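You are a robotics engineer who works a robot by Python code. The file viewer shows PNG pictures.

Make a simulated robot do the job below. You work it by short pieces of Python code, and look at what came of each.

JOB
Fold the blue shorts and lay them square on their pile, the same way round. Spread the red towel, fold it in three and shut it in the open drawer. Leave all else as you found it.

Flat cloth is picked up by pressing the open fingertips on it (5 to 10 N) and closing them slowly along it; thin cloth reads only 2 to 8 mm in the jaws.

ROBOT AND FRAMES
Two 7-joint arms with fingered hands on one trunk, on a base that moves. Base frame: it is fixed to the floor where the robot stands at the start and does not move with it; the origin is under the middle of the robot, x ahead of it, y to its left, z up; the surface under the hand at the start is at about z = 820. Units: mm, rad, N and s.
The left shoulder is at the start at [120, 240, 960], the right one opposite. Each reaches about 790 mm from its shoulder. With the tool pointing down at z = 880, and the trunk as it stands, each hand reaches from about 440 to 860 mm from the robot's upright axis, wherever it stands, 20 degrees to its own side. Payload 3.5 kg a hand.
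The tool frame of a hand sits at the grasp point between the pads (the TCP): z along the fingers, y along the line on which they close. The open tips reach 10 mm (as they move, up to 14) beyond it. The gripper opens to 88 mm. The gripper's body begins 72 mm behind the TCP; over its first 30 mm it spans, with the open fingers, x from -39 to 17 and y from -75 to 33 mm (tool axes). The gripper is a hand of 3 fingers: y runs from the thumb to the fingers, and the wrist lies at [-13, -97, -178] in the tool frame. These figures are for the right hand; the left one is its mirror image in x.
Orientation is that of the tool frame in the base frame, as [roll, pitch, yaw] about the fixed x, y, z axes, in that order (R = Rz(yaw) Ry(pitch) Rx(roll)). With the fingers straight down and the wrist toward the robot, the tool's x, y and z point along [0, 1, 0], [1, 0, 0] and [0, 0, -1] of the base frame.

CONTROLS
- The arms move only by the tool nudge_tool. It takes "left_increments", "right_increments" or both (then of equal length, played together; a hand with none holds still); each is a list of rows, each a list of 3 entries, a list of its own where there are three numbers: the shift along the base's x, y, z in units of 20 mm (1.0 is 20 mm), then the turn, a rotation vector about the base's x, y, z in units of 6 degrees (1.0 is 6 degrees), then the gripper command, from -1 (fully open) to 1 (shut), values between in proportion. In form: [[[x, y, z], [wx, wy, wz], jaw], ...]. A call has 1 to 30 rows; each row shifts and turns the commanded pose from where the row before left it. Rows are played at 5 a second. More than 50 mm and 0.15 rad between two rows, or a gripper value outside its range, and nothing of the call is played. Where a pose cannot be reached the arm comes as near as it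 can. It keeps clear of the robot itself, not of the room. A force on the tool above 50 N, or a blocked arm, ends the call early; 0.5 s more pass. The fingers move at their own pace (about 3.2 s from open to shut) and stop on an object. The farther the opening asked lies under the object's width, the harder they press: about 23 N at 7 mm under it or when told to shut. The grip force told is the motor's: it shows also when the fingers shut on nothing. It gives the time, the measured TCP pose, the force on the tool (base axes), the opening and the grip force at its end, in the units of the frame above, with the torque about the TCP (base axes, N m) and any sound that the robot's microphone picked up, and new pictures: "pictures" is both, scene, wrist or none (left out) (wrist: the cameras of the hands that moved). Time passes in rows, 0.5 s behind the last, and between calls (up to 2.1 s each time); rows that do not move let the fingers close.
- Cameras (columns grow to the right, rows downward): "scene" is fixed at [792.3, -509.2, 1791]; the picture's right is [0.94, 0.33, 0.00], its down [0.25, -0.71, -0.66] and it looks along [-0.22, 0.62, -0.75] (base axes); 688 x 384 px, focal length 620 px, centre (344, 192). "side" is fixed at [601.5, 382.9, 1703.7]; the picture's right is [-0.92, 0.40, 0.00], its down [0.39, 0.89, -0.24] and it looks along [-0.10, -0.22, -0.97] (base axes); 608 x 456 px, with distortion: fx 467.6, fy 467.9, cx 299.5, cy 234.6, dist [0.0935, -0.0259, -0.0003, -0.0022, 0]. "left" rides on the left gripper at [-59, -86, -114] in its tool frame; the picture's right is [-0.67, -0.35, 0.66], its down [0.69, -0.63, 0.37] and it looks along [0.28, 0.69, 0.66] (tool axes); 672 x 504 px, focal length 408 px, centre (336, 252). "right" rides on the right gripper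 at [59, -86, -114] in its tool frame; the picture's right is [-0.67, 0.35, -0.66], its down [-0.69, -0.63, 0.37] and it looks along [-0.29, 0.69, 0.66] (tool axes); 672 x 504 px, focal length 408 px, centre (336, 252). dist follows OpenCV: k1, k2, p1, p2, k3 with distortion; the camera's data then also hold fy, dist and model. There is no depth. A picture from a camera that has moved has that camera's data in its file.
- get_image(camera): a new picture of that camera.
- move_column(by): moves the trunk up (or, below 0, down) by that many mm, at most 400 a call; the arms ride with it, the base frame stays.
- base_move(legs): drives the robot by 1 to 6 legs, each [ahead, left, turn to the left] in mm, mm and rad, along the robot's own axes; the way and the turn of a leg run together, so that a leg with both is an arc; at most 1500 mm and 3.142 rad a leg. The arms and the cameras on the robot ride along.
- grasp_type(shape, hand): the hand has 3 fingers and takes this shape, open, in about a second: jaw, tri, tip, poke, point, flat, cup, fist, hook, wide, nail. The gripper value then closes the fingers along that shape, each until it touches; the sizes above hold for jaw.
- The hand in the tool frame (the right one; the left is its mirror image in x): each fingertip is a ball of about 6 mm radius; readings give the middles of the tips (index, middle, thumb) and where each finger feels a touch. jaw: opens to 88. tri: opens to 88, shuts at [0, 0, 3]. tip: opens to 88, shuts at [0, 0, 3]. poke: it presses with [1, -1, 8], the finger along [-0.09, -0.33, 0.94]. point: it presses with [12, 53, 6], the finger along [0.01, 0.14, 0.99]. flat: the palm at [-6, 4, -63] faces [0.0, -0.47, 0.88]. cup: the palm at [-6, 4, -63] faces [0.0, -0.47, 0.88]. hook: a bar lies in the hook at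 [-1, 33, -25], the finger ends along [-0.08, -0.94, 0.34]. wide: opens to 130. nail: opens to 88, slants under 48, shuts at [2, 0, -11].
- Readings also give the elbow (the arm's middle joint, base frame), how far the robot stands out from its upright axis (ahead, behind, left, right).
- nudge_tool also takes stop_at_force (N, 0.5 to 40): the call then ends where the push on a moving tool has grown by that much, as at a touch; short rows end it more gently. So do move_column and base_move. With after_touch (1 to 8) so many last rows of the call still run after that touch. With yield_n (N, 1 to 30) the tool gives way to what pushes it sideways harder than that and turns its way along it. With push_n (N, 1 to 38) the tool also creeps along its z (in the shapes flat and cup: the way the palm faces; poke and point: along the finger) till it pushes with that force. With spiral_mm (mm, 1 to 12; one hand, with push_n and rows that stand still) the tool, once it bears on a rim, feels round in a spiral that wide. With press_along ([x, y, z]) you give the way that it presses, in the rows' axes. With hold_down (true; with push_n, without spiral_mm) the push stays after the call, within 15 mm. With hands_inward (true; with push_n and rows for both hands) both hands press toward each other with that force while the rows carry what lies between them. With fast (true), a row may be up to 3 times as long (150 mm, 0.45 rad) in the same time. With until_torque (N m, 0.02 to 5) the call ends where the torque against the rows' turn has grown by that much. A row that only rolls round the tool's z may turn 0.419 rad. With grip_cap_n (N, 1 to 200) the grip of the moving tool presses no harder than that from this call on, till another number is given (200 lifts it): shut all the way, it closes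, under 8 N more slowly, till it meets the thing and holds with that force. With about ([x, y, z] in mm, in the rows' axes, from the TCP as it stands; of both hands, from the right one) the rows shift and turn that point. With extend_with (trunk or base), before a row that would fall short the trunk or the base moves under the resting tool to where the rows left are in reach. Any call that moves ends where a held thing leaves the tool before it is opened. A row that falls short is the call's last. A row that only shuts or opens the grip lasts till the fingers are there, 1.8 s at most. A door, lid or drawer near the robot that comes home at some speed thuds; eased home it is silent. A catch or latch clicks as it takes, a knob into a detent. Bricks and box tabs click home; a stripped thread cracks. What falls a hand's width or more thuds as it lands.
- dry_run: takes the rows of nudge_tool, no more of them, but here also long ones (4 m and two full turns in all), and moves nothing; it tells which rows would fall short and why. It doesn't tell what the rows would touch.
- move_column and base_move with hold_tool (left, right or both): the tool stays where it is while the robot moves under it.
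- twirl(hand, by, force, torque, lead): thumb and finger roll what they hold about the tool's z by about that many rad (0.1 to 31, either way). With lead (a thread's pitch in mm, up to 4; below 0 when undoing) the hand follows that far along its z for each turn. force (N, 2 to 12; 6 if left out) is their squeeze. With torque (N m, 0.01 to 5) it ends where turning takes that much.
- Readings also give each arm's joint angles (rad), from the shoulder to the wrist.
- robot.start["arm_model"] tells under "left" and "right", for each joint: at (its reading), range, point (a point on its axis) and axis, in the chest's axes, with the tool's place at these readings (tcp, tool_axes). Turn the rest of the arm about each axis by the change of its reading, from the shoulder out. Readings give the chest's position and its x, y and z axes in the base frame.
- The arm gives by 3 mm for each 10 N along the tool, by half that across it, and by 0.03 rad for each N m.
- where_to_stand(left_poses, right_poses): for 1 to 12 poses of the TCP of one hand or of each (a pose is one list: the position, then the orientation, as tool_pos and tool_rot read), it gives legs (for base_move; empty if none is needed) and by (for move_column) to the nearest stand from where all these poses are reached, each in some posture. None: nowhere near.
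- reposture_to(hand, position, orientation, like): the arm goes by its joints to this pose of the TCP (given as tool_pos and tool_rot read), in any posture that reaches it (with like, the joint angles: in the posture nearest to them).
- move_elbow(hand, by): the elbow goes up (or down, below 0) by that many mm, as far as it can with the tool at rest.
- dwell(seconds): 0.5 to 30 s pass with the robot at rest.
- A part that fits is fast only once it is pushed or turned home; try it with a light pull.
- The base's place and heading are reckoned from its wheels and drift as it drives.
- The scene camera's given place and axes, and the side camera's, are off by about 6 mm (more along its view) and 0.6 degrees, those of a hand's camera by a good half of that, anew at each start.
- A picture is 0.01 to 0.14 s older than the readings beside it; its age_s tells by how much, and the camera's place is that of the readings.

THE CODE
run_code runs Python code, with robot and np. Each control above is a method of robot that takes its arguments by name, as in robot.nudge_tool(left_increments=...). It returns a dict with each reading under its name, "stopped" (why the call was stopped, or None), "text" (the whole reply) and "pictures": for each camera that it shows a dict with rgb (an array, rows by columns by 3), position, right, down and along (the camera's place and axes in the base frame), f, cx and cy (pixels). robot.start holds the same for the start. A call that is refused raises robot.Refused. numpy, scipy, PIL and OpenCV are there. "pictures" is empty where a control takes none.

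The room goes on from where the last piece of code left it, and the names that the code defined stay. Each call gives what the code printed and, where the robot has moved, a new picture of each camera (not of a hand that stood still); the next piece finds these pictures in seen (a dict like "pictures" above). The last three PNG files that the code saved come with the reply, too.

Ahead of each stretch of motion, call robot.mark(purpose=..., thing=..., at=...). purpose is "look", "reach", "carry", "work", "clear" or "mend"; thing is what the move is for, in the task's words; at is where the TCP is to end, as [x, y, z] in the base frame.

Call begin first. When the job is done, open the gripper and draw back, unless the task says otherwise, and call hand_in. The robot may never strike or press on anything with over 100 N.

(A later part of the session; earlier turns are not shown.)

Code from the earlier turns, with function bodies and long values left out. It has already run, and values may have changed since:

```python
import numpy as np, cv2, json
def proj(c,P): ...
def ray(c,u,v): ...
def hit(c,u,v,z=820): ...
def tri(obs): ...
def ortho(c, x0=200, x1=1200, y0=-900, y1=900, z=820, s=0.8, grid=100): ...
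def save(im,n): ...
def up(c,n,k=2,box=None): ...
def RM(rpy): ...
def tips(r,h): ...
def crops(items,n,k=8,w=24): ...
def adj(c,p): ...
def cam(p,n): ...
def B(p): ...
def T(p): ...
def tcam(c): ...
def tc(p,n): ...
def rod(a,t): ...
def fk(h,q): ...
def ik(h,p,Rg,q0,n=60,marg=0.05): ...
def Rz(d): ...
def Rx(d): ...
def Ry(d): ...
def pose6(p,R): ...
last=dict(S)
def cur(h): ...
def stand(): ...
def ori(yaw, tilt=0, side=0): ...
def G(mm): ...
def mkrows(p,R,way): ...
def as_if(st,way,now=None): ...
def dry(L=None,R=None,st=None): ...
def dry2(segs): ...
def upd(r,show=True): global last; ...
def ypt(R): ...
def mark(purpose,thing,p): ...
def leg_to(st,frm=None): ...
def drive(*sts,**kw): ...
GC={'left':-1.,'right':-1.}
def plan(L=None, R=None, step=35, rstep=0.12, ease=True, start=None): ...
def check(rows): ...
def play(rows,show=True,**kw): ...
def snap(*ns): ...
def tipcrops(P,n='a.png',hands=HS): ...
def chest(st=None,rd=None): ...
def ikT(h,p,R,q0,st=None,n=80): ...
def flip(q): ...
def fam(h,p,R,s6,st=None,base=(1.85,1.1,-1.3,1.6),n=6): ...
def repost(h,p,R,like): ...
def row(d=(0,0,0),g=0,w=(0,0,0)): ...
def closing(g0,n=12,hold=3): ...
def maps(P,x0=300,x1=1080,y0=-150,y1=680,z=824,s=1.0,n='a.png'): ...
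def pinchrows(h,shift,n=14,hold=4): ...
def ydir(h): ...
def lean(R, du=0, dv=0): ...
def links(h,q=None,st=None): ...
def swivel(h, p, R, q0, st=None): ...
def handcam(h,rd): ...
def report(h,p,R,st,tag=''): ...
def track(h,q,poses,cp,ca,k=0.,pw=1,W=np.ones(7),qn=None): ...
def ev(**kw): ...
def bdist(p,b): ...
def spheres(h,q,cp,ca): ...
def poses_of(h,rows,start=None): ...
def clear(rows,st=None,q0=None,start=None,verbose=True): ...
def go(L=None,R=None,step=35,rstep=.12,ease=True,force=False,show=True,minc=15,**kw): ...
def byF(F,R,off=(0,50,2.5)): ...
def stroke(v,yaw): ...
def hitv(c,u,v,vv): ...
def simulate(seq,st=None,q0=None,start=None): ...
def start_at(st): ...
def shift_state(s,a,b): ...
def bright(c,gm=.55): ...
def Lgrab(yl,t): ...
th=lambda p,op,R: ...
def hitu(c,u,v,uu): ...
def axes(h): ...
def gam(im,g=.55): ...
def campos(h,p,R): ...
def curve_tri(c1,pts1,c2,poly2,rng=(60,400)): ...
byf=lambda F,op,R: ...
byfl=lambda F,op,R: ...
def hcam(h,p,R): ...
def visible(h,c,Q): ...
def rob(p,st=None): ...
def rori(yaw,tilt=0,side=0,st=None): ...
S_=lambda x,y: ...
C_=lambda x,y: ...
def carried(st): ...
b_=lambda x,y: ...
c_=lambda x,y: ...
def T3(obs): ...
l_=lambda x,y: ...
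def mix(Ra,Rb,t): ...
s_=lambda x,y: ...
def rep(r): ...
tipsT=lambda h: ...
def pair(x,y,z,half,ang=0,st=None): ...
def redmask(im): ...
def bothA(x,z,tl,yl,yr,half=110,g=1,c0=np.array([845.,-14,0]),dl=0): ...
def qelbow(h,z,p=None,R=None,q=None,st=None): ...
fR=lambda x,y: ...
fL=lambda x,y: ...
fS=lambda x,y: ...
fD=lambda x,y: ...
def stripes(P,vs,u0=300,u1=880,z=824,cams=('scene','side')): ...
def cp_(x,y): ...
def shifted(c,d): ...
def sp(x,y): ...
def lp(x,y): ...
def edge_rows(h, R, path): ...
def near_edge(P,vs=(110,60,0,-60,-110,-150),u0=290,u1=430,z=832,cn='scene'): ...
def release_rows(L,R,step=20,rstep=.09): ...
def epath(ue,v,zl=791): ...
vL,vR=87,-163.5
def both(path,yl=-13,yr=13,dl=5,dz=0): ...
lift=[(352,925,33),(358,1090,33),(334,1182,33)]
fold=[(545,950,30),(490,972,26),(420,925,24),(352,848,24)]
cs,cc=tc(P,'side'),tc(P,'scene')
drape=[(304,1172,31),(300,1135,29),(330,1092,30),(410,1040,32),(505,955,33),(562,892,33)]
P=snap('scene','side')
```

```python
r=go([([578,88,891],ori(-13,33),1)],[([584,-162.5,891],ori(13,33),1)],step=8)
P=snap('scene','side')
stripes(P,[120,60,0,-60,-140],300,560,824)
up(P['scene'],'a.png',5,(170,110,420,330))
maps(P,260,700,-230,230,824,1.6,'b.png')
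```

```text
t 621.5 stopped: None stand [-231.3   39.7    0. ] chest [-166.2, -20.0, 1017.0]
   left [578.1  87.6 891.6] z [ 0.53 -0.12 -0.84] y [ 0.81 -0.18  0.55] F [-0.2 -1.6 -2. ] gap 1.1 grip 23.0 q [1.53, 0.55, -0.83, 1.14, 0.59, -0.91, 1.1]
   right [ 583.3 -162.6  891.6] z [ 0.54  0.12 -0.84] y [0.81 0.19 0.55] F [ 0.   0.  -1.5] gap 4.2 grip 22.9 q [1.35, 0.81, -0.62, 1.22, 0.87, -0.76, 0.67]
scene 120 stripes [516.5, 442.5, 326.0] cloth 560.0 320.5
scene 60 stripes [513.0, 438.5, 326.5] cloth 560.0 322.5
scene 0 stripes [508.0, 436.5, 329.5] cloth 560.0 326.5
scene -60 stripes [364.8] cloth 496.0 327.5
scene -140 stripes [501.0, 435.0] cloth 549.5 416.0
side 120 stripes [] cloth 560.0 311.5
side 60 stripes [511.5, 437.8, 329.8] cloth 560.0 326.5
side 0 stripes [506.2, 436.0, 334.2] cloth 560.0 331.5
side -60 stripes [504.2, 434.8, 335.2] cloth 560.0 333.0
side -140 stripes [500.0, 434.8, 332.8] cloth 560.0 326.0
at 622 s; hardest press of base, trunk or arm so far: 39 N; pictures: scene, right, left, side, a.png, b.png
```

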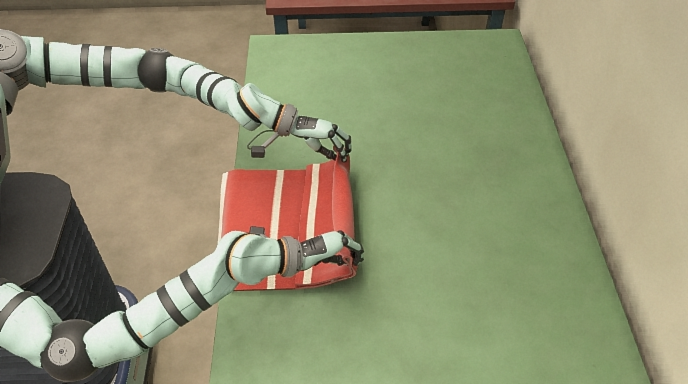

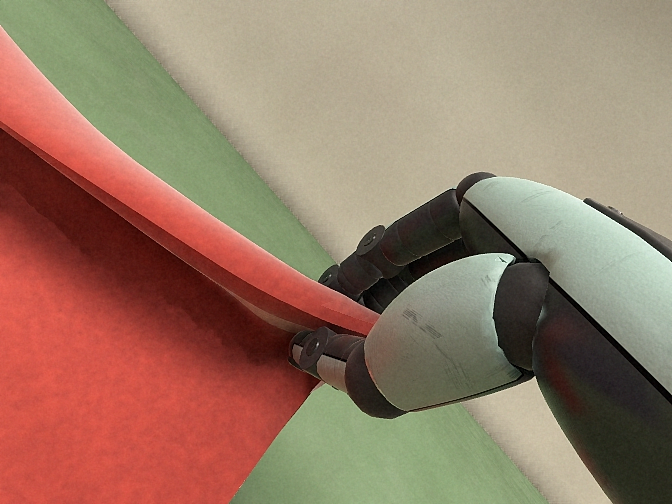

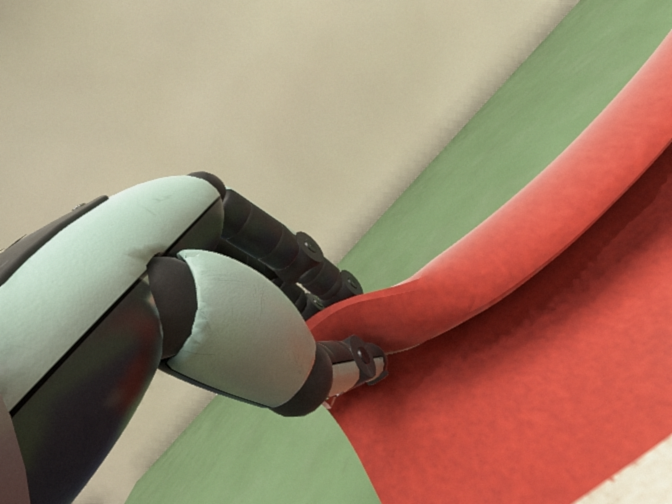

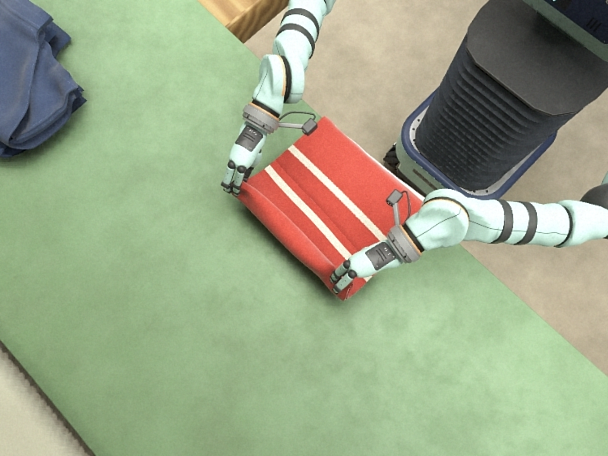

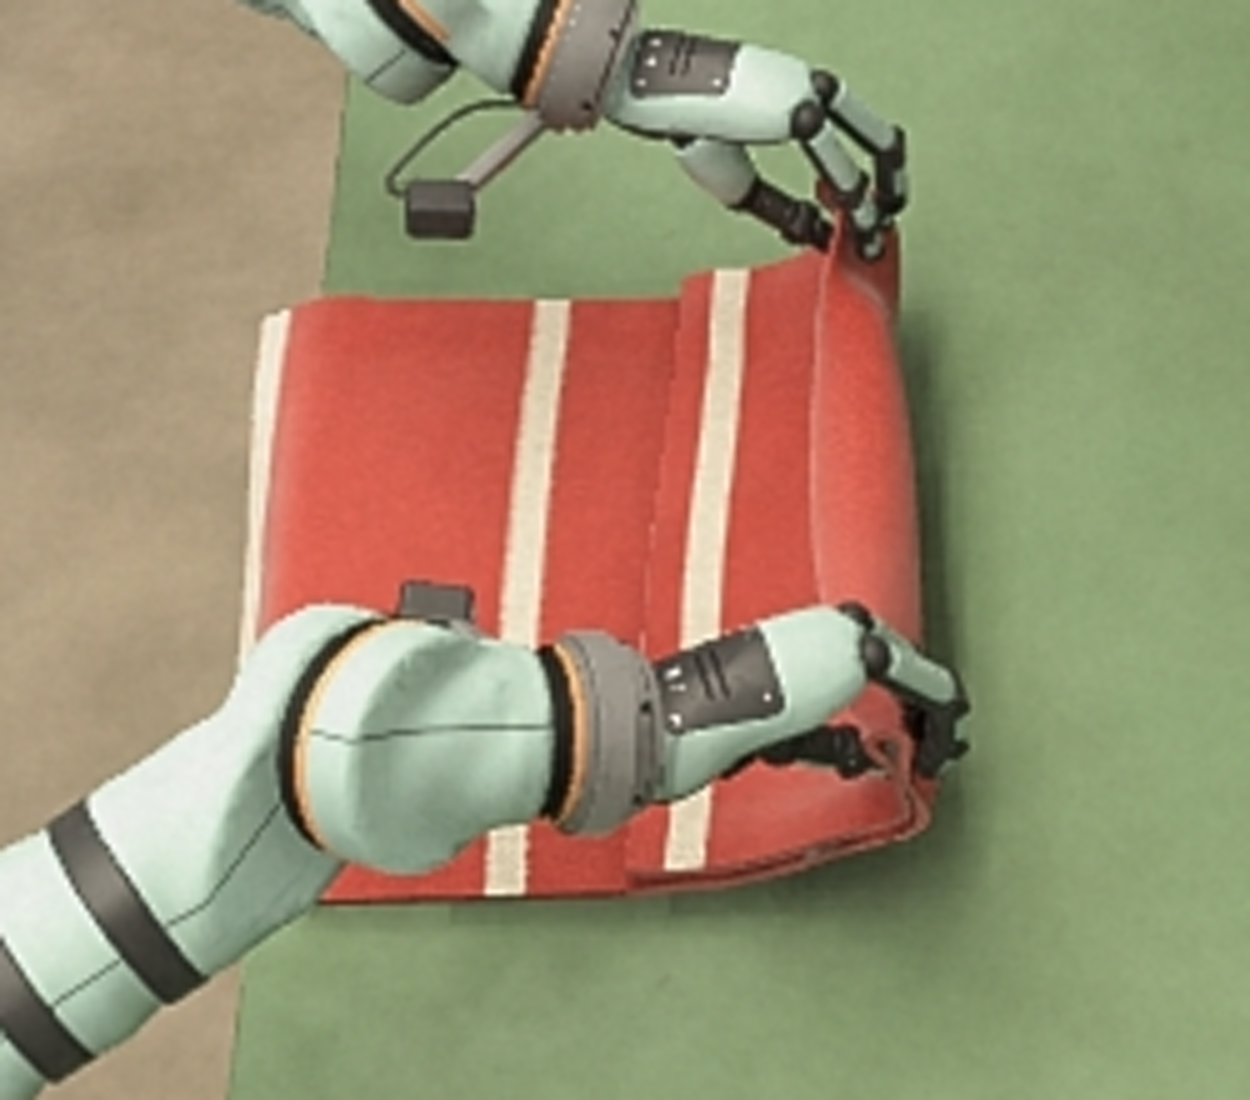

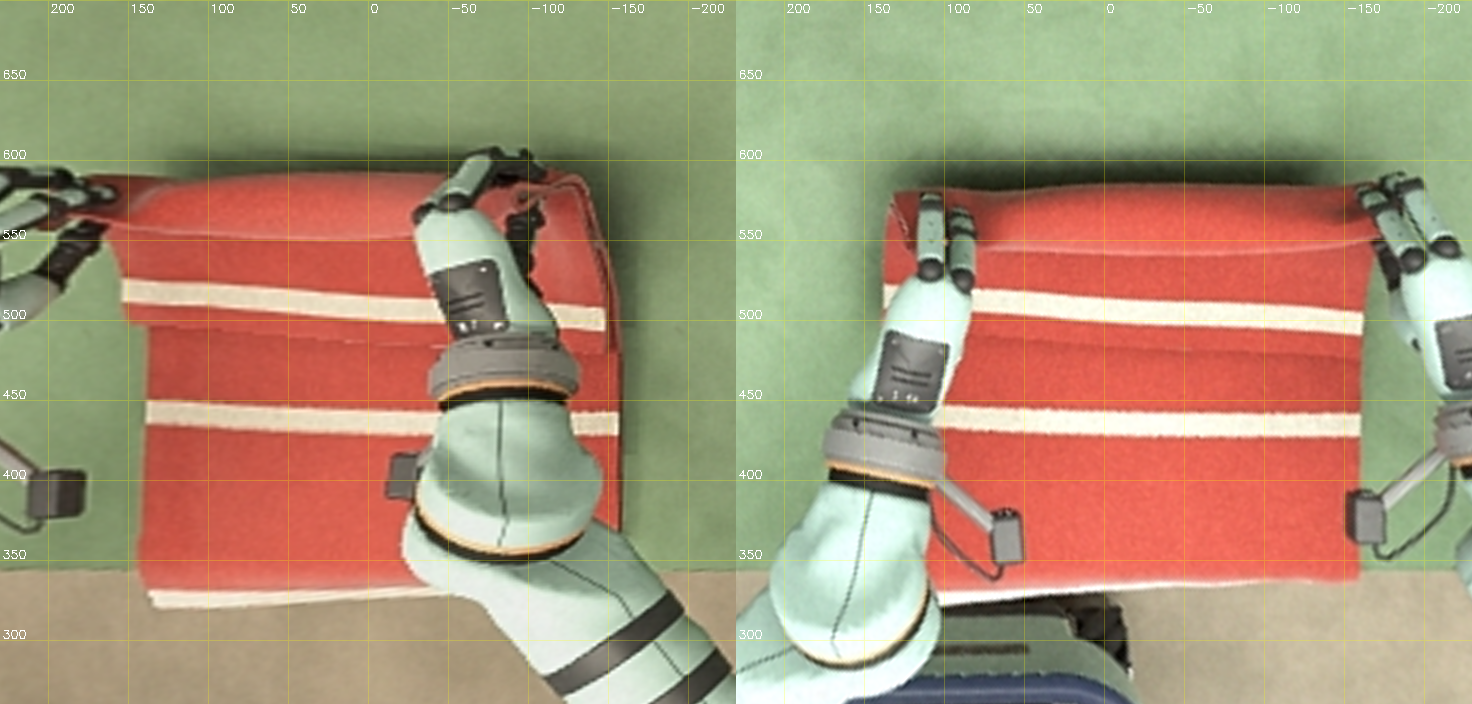

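```python
vL,vR=88,-162.5
mark('work','red towel',[337,-38,846])
L=[([578,vL,892],ori(-13,33),1)]; R=[([590,vR,891],ori(13,33),1)]
L2,R2=both([(535,932,31),(476,978,28)],dl=5)
r=go(L+L2,R+R2,step=14,rstep=.08)
P=snap('scene','side','left','right')
stripes(P,[120,60,0,-60,-140],300,470,824)
up(P['scene'],'a.png',7,(190,160,340,320))
```

```text
t 624.6 stopped: None stand [-231.3   39.7    0. ] chest [-166.2, -20.1, 1017.1]
   left [481.6  88.4 977.9] z [ 0.46 -0.1  -0.88] y [ 0.86 -0.2   0.47] F [ 1.8 -2.6 -5. ] gap 1.0 grip 23.3 q [1.57, 0.7, -0.73, 1.62, 0.95, -1.48, 1.29]
   right [ 476.4 -162.7  977.2] z [ 0.46  0.11 -0.88] y [0.86 0.2  0.47] F [ 2.9 -0.3 -0.9] gap 4.2 grip 23.6 q [1.33, 1.05, -0.52, 1.74, 1.14, -1.27, 1.0]
scene 120 stripes [327.0] cloth 470.0 322.5
scene 60 stripes [327.2] cloth 470.0 324.0
scene 0 stripes [432.2] cloth 455.0 313.0
scene -60 stripes [435.5, 331.5] cloth 468.0 329.5
scene -140 stripes [434.8] cloth 470.0 332.5
side 120 stripes [] cloth 453.0 377.5
side 60 stripes [329.8] cloth 460.0 327.0
side 0 stripes [333.0] cloth 462.0 331.0
side -60 stripes [334.5] cloth 463.0 332.5
side -140 stripes [] cloth 452.5 333.0
at 625 s; hardest press of base, trunk or arm so far: 39 N; pictures: scene, right, left, side, a.png
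```

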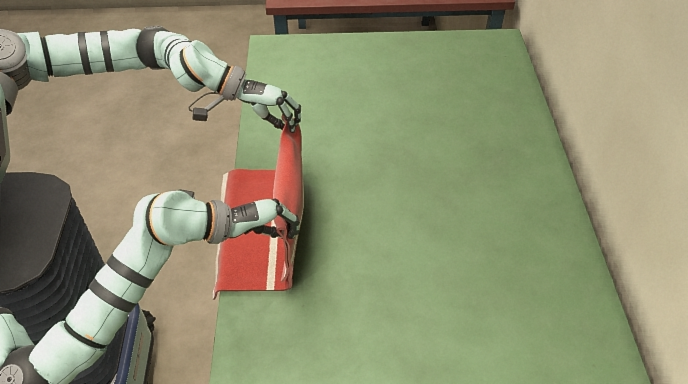

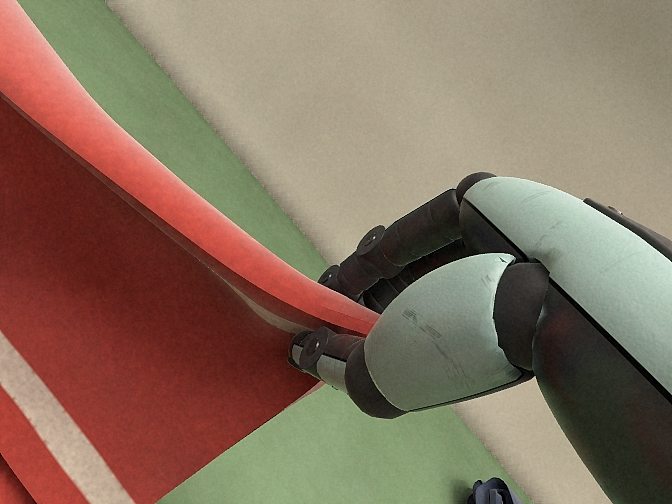

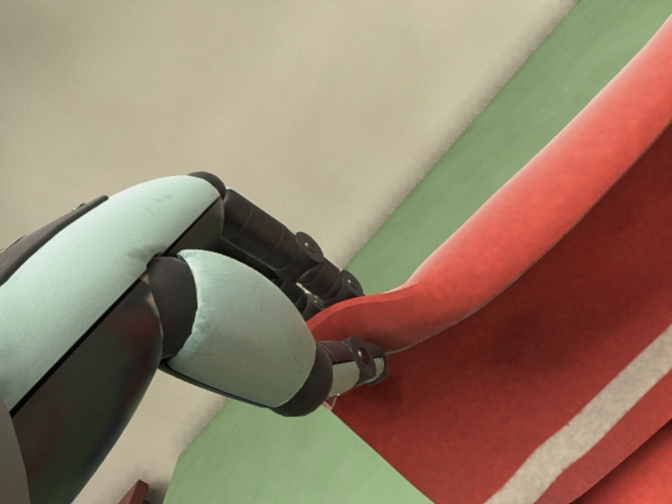

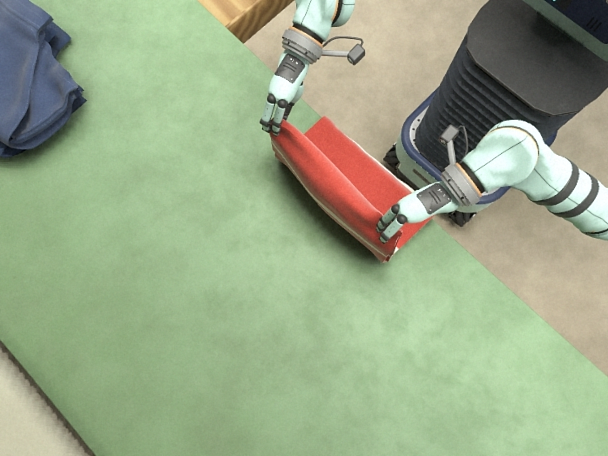

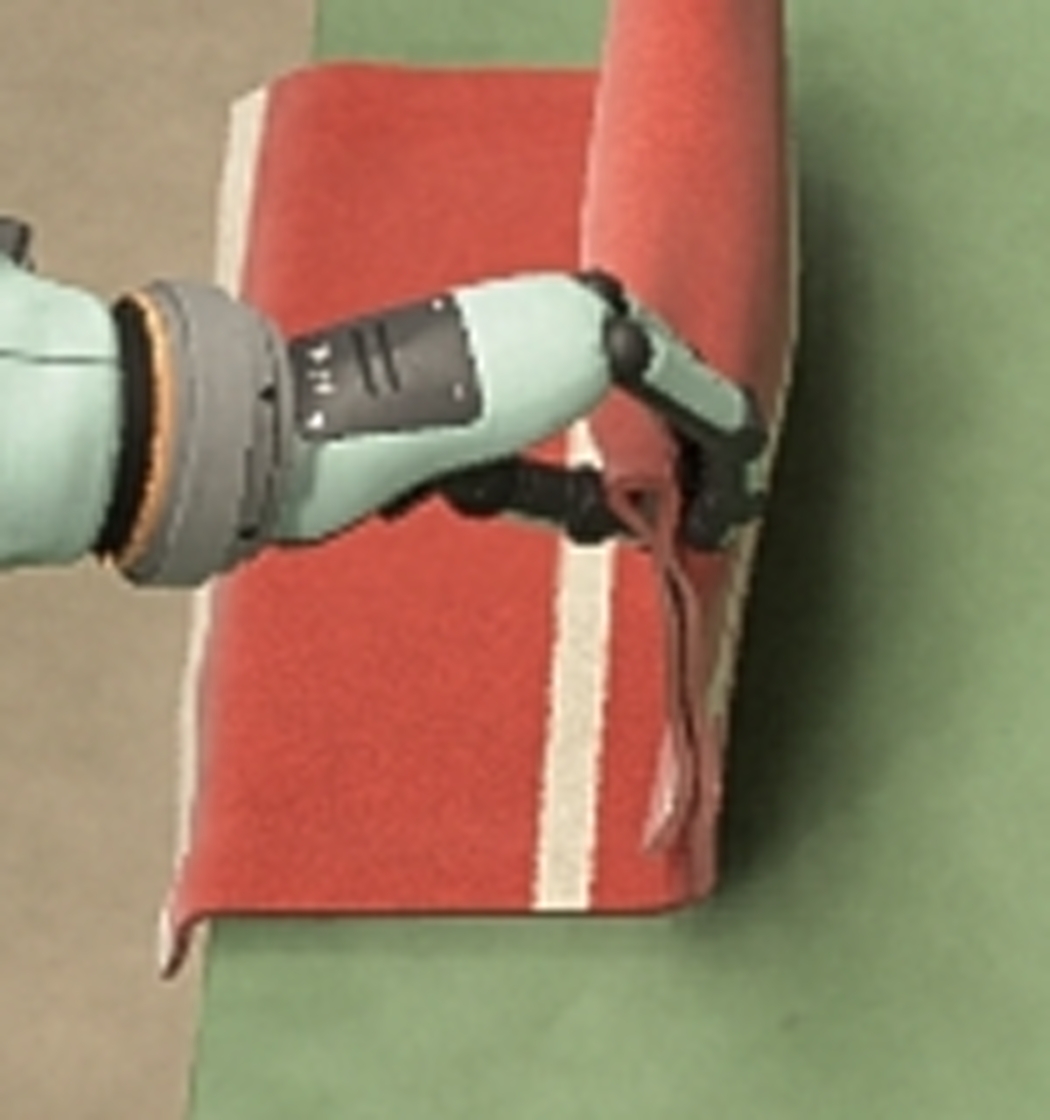

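```python
L=[([535,vL,932],ori(-13,31),1),([583,vL,891],ori(-13,33),1)]; R=[([538,vR,932],ori(13,31),1),([595,vR,891],ori(13,33),1)]
r=go(L,R,step=16,rstep=.08)
P=snap('scene','side')
stripes(P,[120,60,0,-60,-140],300,470,824)
maps(P,260,700,-230,230,824,1.6,'b.png')
```

```text
t 627.7 stopped: None stand [-231.3   39.7    0. ] chest [-166.0, -20.0, 1017.2]
   left [582.9  88.  890.7] z [ 0.53 -0.13 -0.84] y [ 0.82 -0.19  0.54] F [-0.9 -0.8  0. ] gap 1.0 grip 23.2 q [1.54, 0.53, -0.82, 1.1, 0.61, -0.89, 1.05]
   right [ 595.9 -162.4  891. ] z [ 0.53  0.12 -0.84] y [0.82 0.19 0.54] F [ 0.6  0.6 -0.5] gap 4.2 grip 23.0 q [1.38, 0.77, -0.62, 1.12, 0.9, -0.74, 0.59]
scene 120 stripes [451.5, 331.0] cloth 470.0 324.0
scene 60 stripes [448.8, 329.8] cloth 470.0 323.0
scene 0 stripes [447.5, 329.2] cloth 470.0 322.5
scene -60 stripes [382.0, 345.2, 328.8] cloth 394.0 322.0
scene -140 stripes [449.0] cloth 470.0 388.0
side 120 stripes [326.0] cloth 457.0 324.0
side 60 stripes [448.0, 329.0] cloth 470.0 323.0
side 0 stripes [447.0, 329.5] cloth 470.0 323.5
side -60 stripes [446.8, 328.2] cloth 470.0 322.0
side -140 stripes [448.0, 329.2] cloth 470.0 303.0
at 628 s; hardest press of base, trunk or arm so far: 39 N; pictures: scene, right, left, side, b.png
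```

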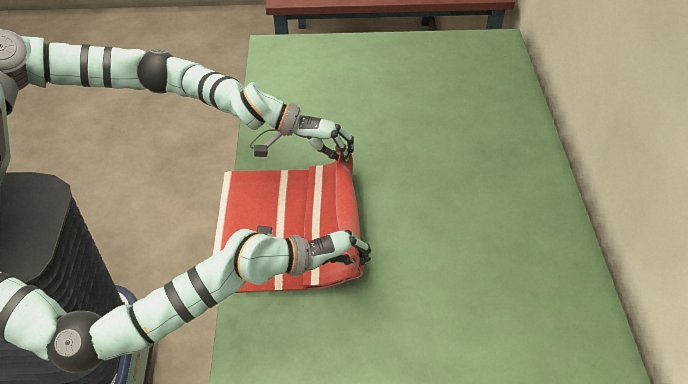

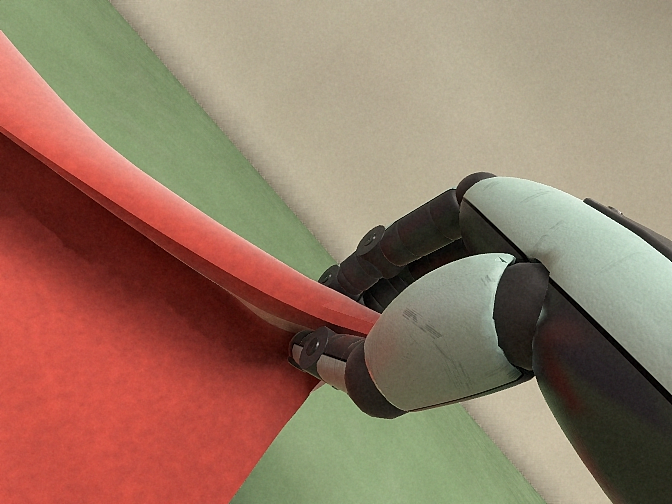

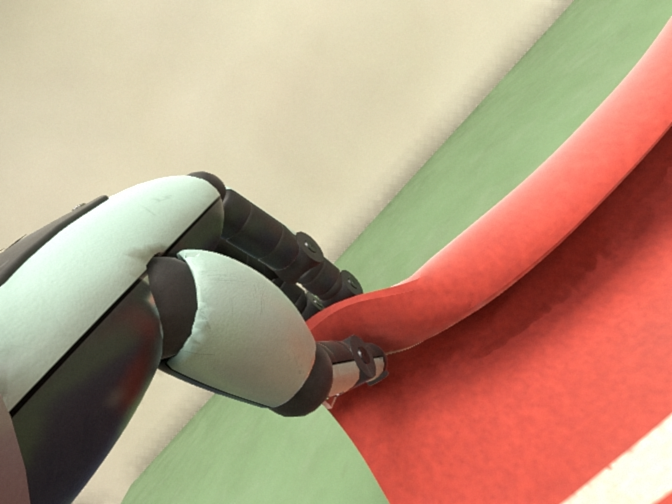

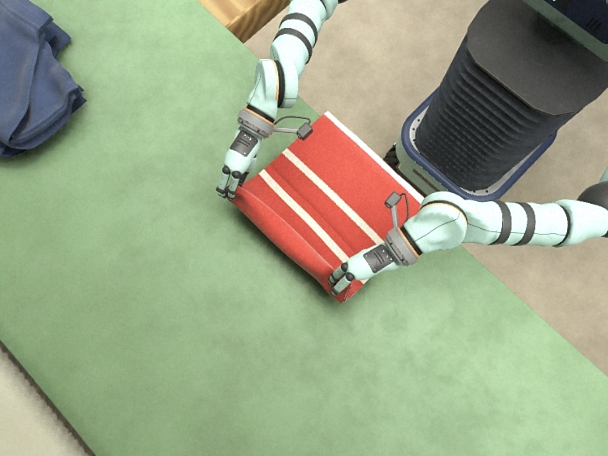

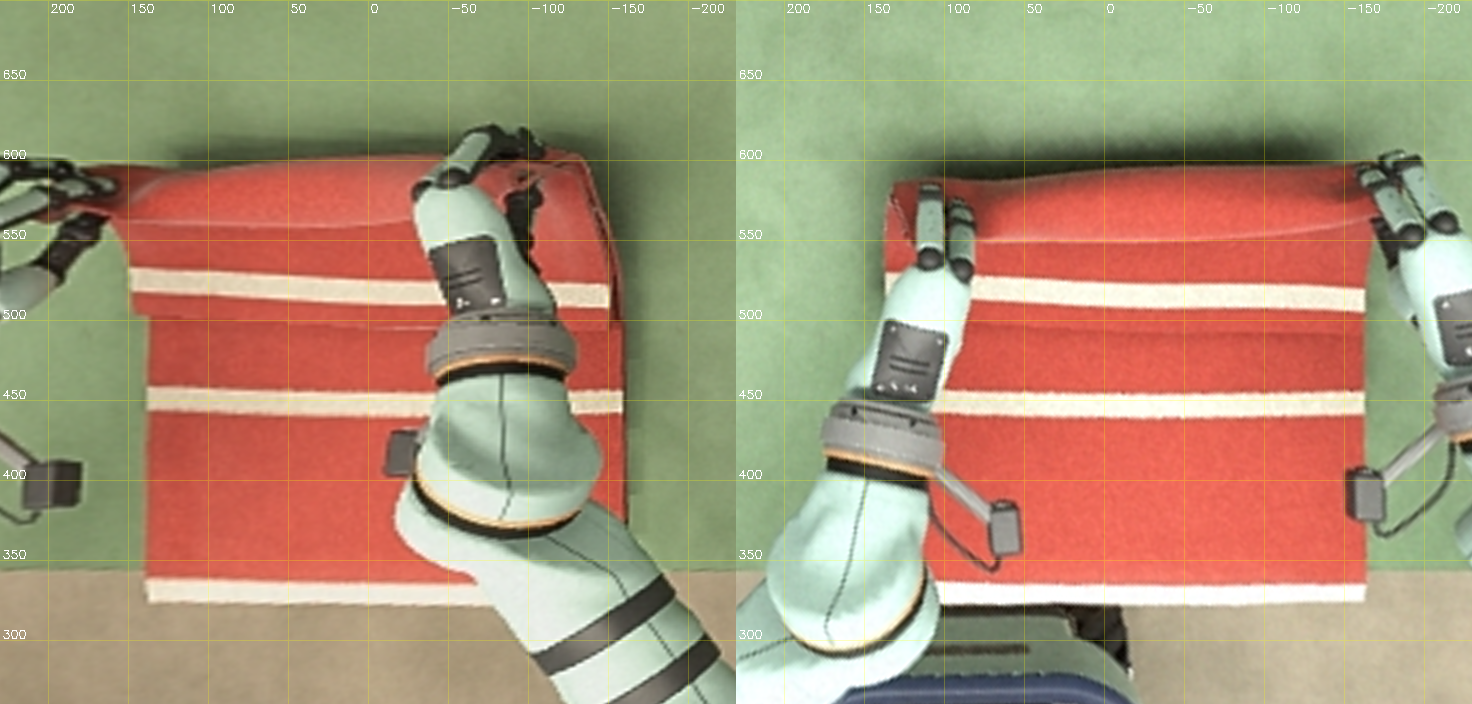

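```python
mark('work','red towel',[345,-38,848])
L,R=both([(540,942,31),(506,980,29),(494,974,28),(484,957,28),(450,948,28),(412,916,28)],dl=3)
r=go(L,R,step=12,rstep=.08)
P=snap('scene','side','left','right')
up(P['scene'],'a.png',7,(180,150,340,320))
maps(P,280,600,-230,230,830,2,'b.png')
```

```text
t 632.8 stopped: None stand [-231.3   39.7    0. ] chest [-166.5, -20.3, 1017.1]
   left [414.6  87.7 916.9] z [ 0.46 -0.11 -0.88] y [ 0.86 -0.2   0.47] F [-0.3 -0.5 -1.5] gap 1.0 grip 23.0 q [1.37, 0.74, -0.75, 1.94, 0.85, -1.63, 1.5]
   right [ 411.4 -163.   916.7] z [ 0.46  0.11 -0.88] y [0.86 0.19 0.47] F [ 1.7  0.3 -0.7] gap 4.2 grip 22.7 q [1.08, 1.14, -0.48, 2.05, 0.99, -1.28, 1.2]
at 633 s; hardest press of base, trunk or arm so far: 39 N; pictures: scene, right, left, side, a.png, b.png
```

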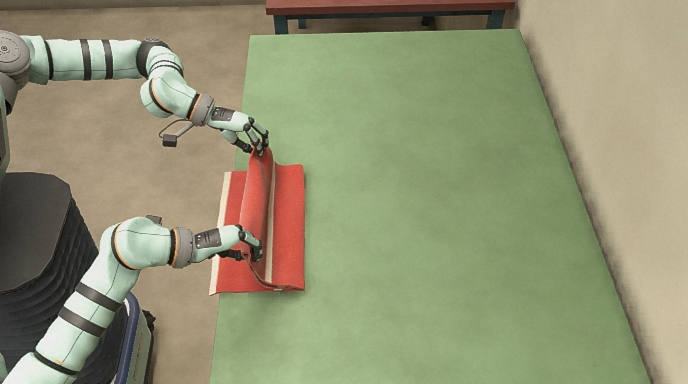

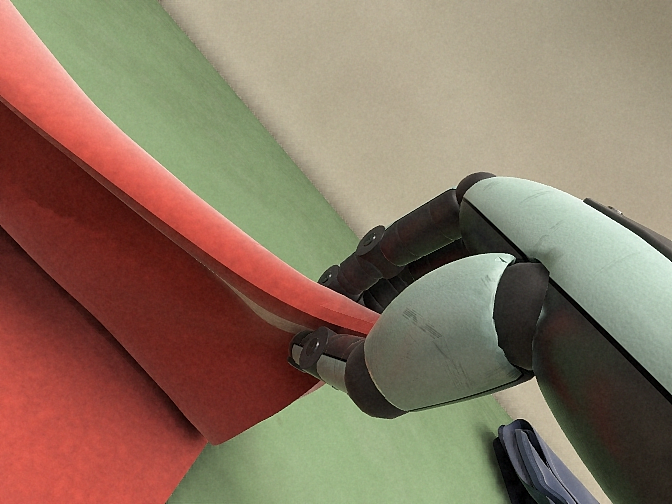

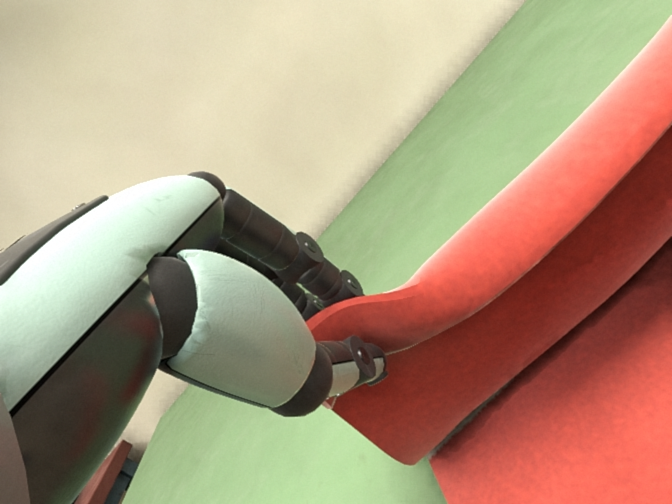

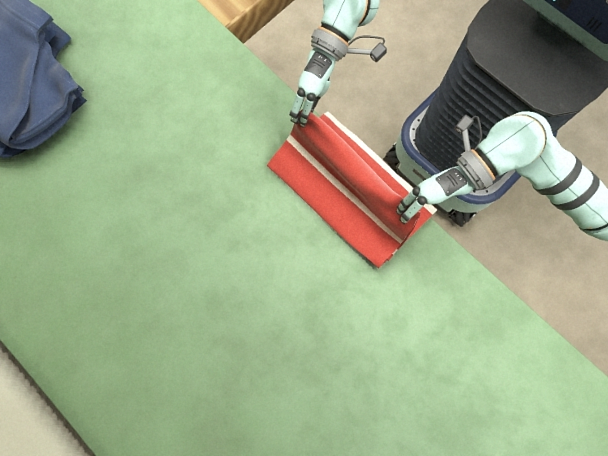

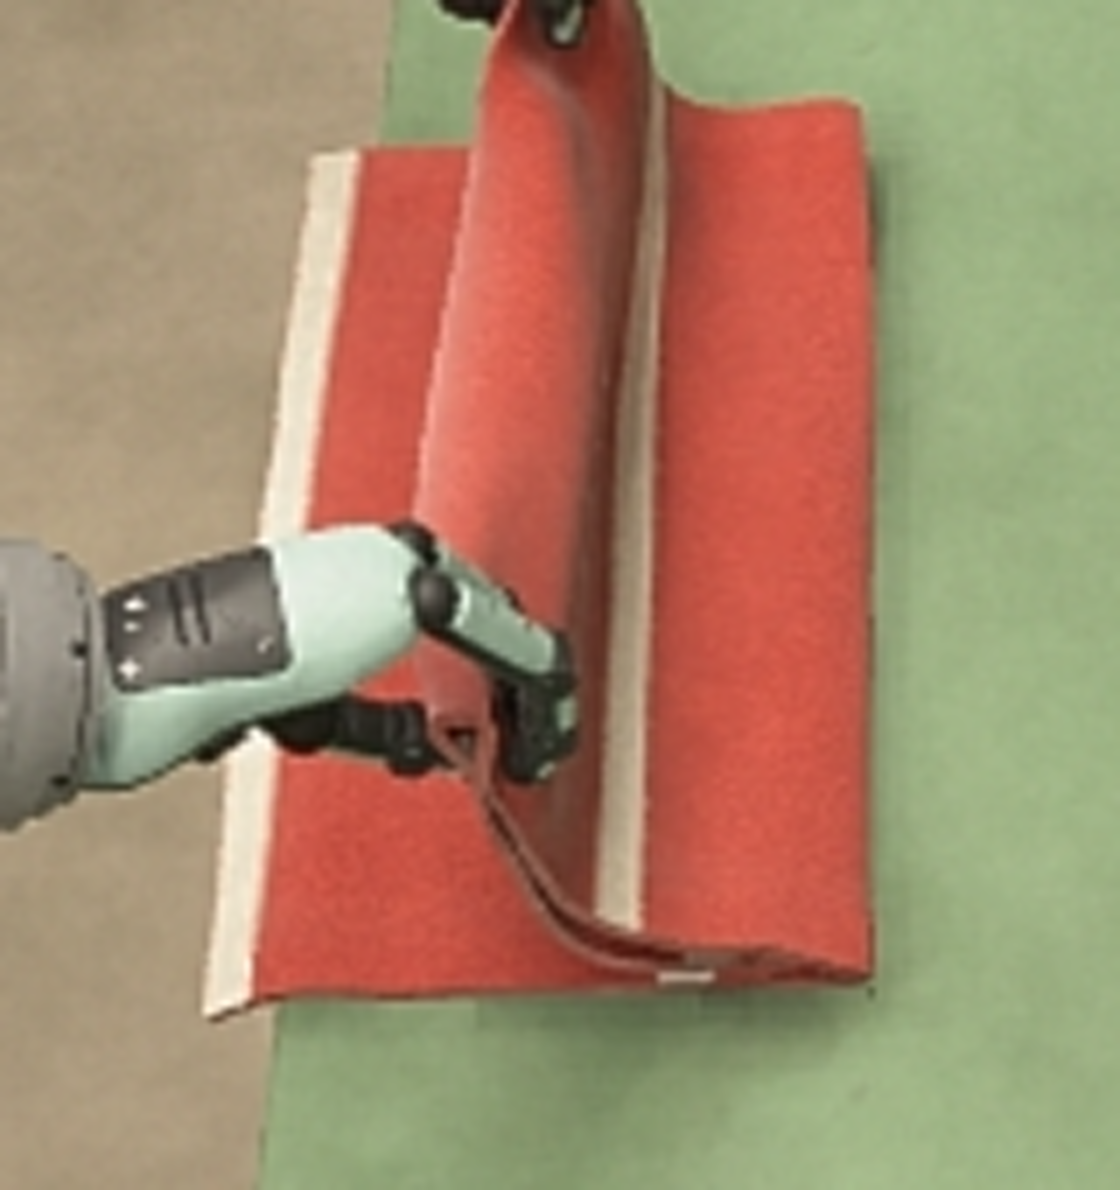

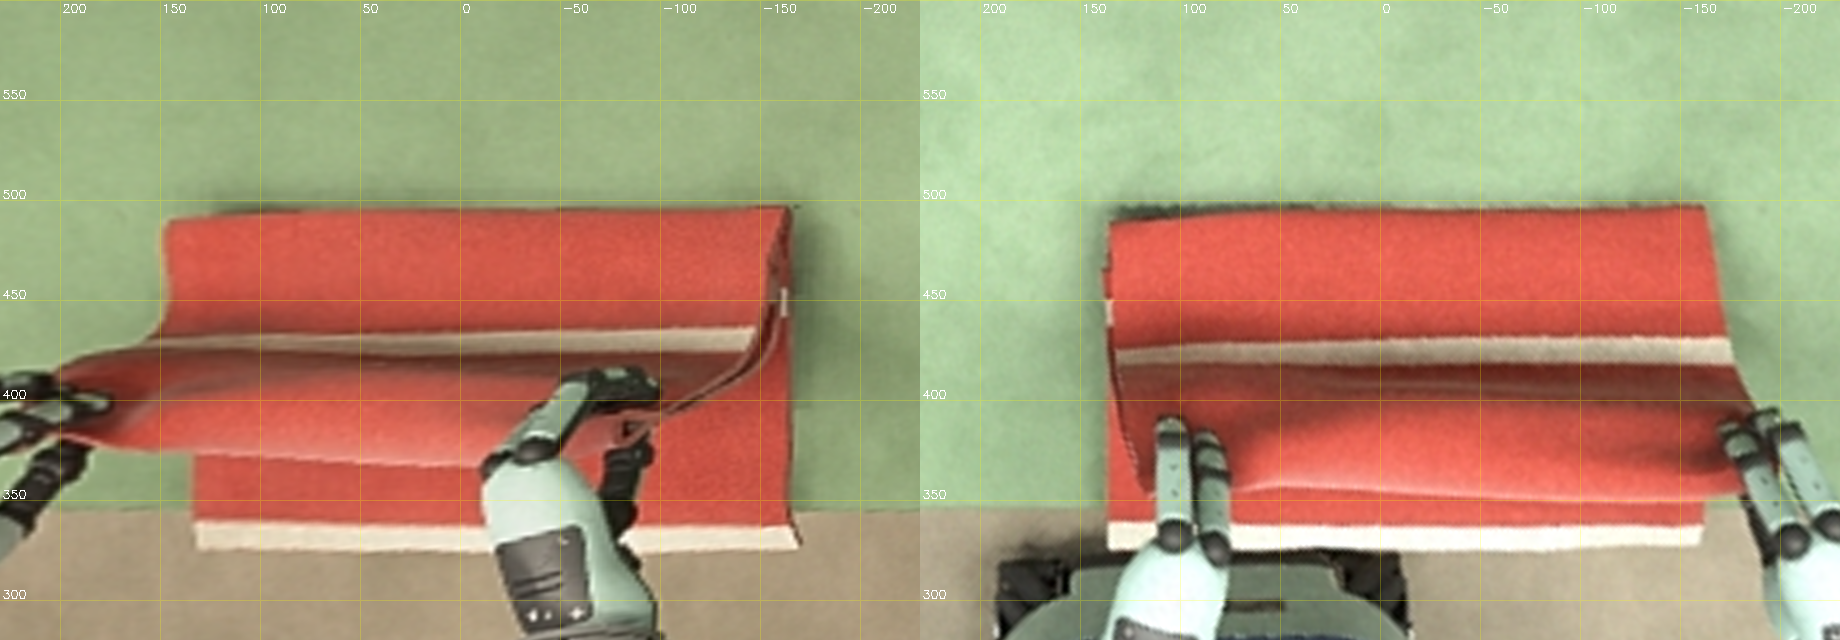

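```python
L,R=both([(376,881,29),(353,855,30),(346,843,31)],dl=4)
r=go(L,R,step=12,rstep=.08)
P=snap('scene','side','left','right')
up(P['scene'],'a.png',7,(170,150,330,320))
maps(P,280,600,-230,230,832,2,'b.png')
print(tipsT('left'),tipsT('right'))
```

```text
t 635.5 stopped: None stand [-231.3   39.7    0. ] chest [-167.0, -20.4, 1017.5]
   left [349.9  88.1 842.6] z [ 0.5  -0.11 -0.86] y [ 0.84 -0.19  0.51] F [ 0.  -1.8  2.2] gap 1.1 grip 23.2 q [1.15, 0.74, -0.86, 2.17, 0.6, -1.69, 1.65]
   right [ 345.4 -162.3  843. ] z [ 0.5   0.12 -0.86] y [0.83 0.19 0.51] F [ 2.7  0.2 -0.7] gap 4.2 grip 22.8 q [0.74, 1.16, -0.45, 2.29, 0.64, -1.19, 1.35]
[[354.99624234  80.43880314 841.52374316]
 [359.08262879  96.62721685 844.10961002]
 [341.55981037  91.74838972 836.14921552]] [[ 351.98419134 -154.5908141   844.09386132]
 [ 353.39086802 -169.15373499  843.82442527]
 [ 340.83226069 -162.8430322   838.30116427]]
at 635 s; hardest press of base, trunk or arm so far: 39 N; pictures: scene, right, left, side, a.png, b.png
```

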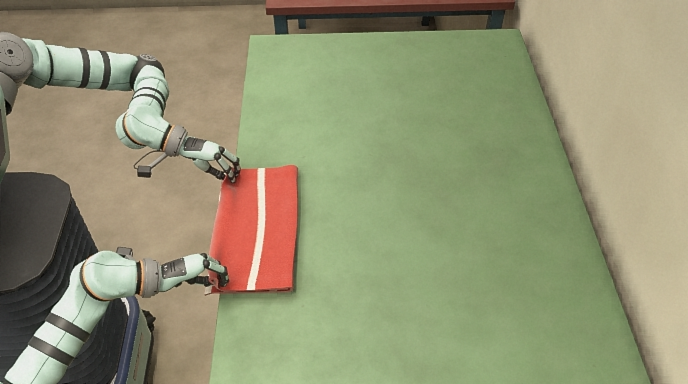

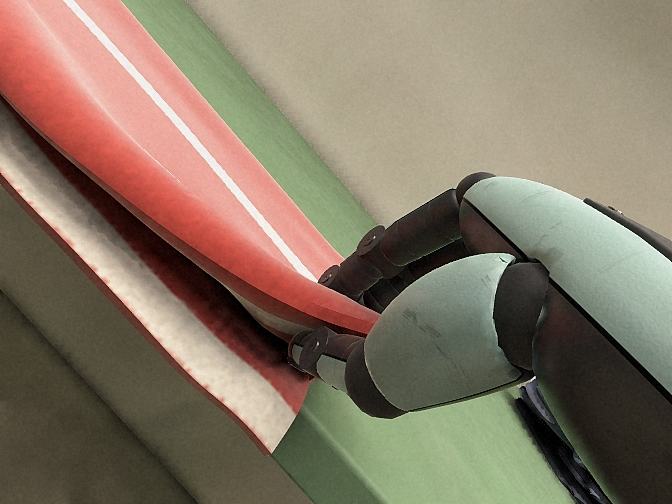

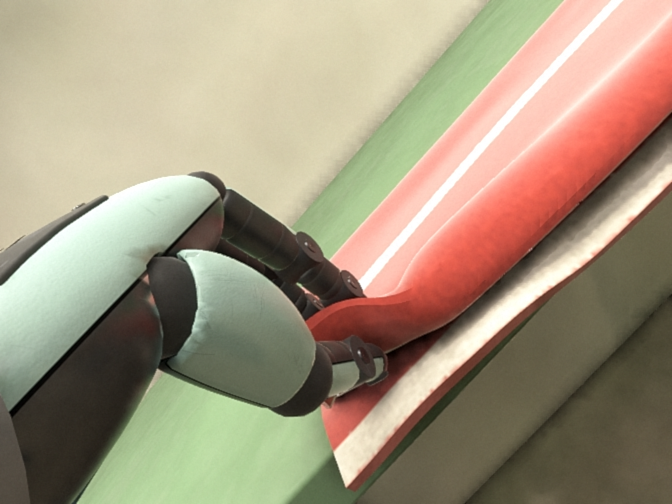

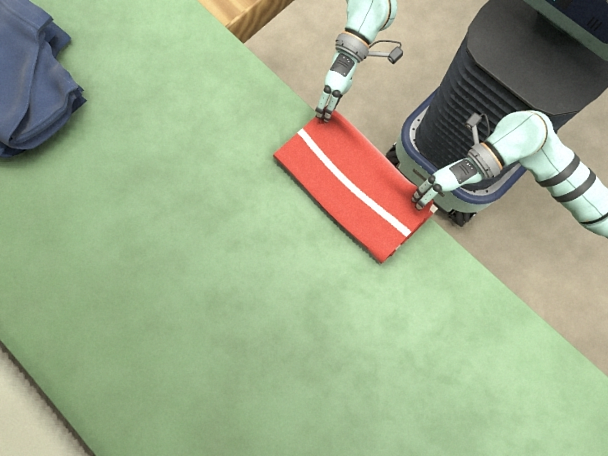

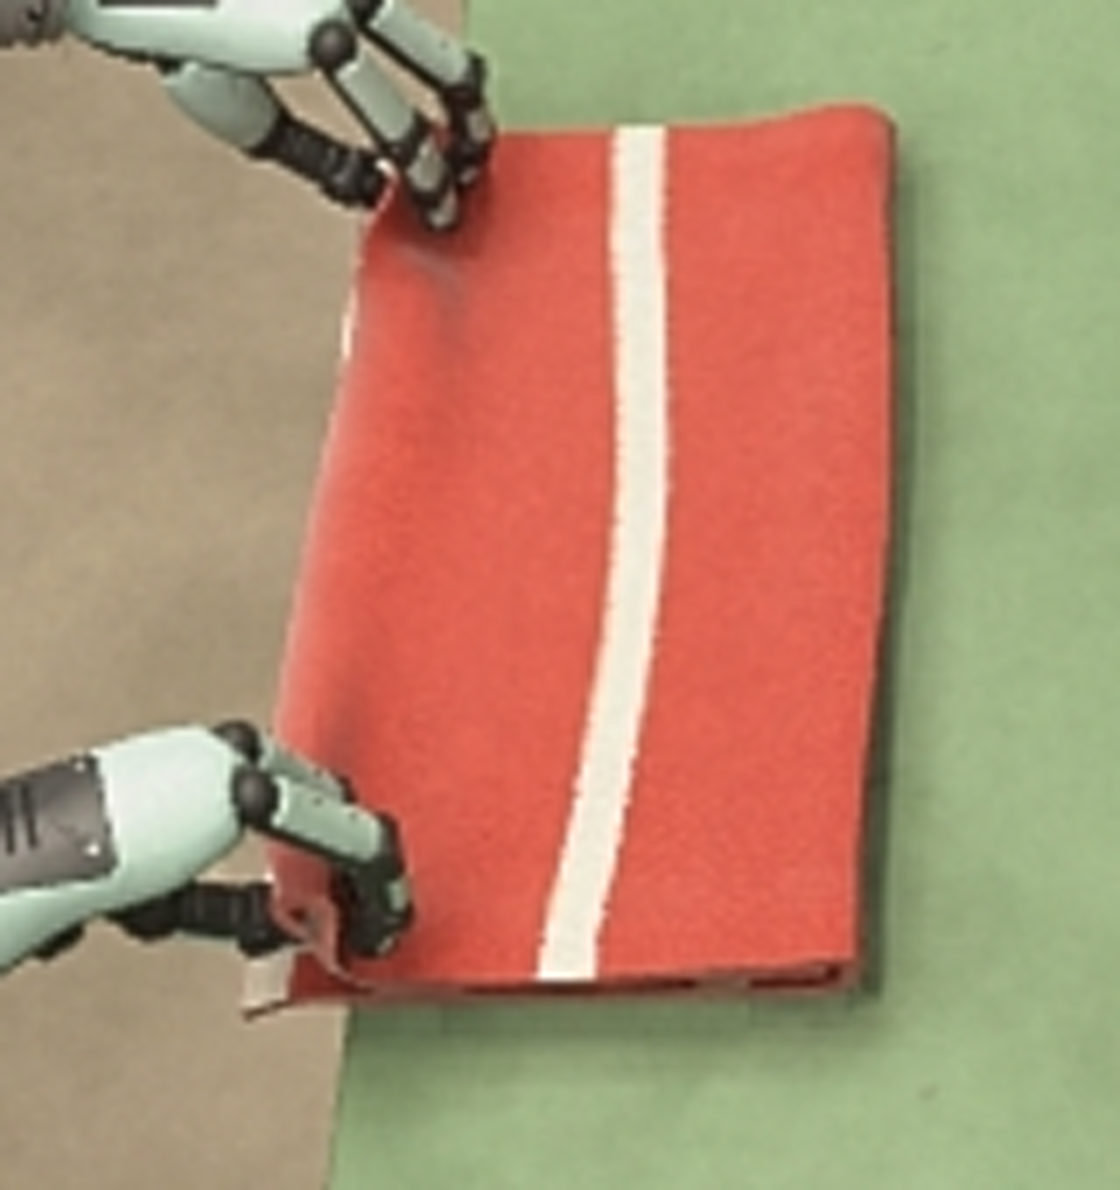

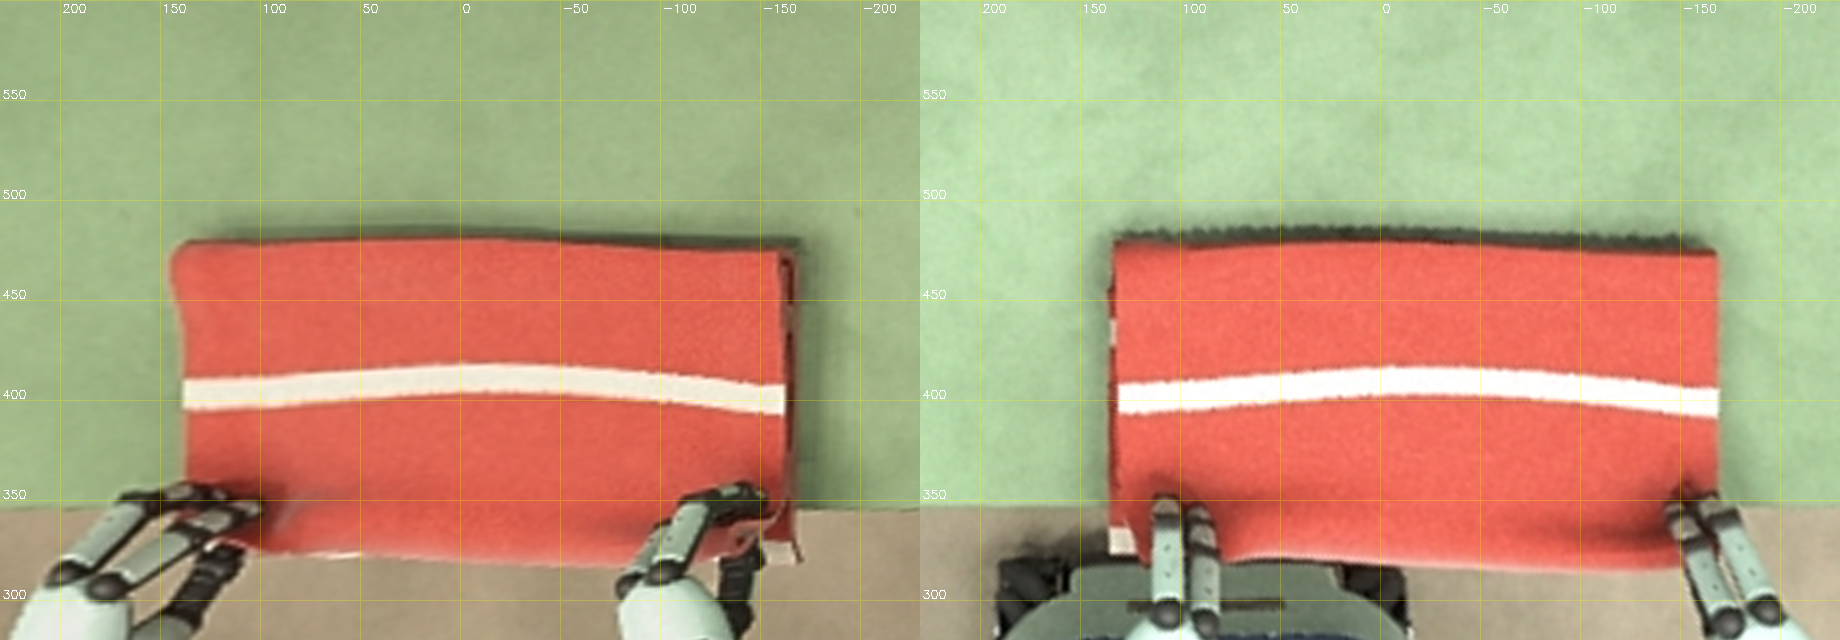

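```python
tr=tipsT('right')[2]; Rb=cur('right')[1]; Rh=ori(14,33)
R=[(th(tr+[-3,0,-2],16,Rb),Rb,G(20)),(th([312,-163,835],40,Rb),Rb,G(42)),(th([292,-163,830],56,Rh),Rh,G(56)),(th([288,-163,814],60,Rh),Rh,G(60))]
r0=plan(None,R[:1],step=4,ease=False); s1={'right':(np.array(R[0][0]),R[0][1])}
g0=dict(GC); GC['right']=R[0][2]; r1=plan(None,R[1:],step=10,start=s1); GC.update(g0)
rows={'right':r0['right']+r1['right']}; print(len(rows['right']),check(rows)); c,qs=clear(rows)
low=[(th([331,-163,786],84,Rh),Rh,G(84))]
simulate([('low',None,low)],q0={'left':np.array(last['left_joint angles']),'right':qs['right']},start={'right':(R[-1][0],Rh),'left':cur('left')})
print(T(last['right_elbow']))
mark('reach','red towel',[337,-163,842])
r=play(rows)
P=snap('scene','side','right')
up(P['scene'],'a.png',12,(180,255,300,320))
up(P['right'],'b.png',2.5,(100,220,480,504))
```

```text
9 (True, 'every row is in reach')
  clr right (36, 'elbow', 'drawer', 8) elbow end [  -4. -451.  881.] q [0.63, 1.15, -0.43, 2.38, 0.54, -1.2, 1.39] margin 0.12 err 0
low
  clr right (16, 'elbow', 'drawer', 3) elbow end [  22. -431.  868.] q [0.73, 1.06, -0.51, 2.17, 0.49, -1.07, 1.29] margin 0.16 err 0
[  16.00335913 -447.20676705  893.        ]
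t 637.7 stopped: None stand [-231.3   39.7    0. ] chest [-167.0, -20.5, 1017.5]
   left [350.   87.9 842.8] z [ 0.5  -0.11 -0.86] y [ 0.84 -0.19  0.51] F [ 0.2 -1.7  2.2] gap 1.1 grip 23.0 q [1.15, 0.74, -0.86, 2.17, 0.6, -1.69, 1.65]
   right [ 316.2 -156.3  836. ] z [ 0.53  0.12 -0.84] y [0.82 0.2  0.54] F [ 2.1 -0.3 -0.2] gap 57.8 grip 0.0 q [0.64, 1.14, -0.43, 2.39, 0.54, -1.22, 1.39]
at 638 s; hardest press of base, trunk or arm so far: 39 N; pictures: scene, right, side, a.png, b.png
```

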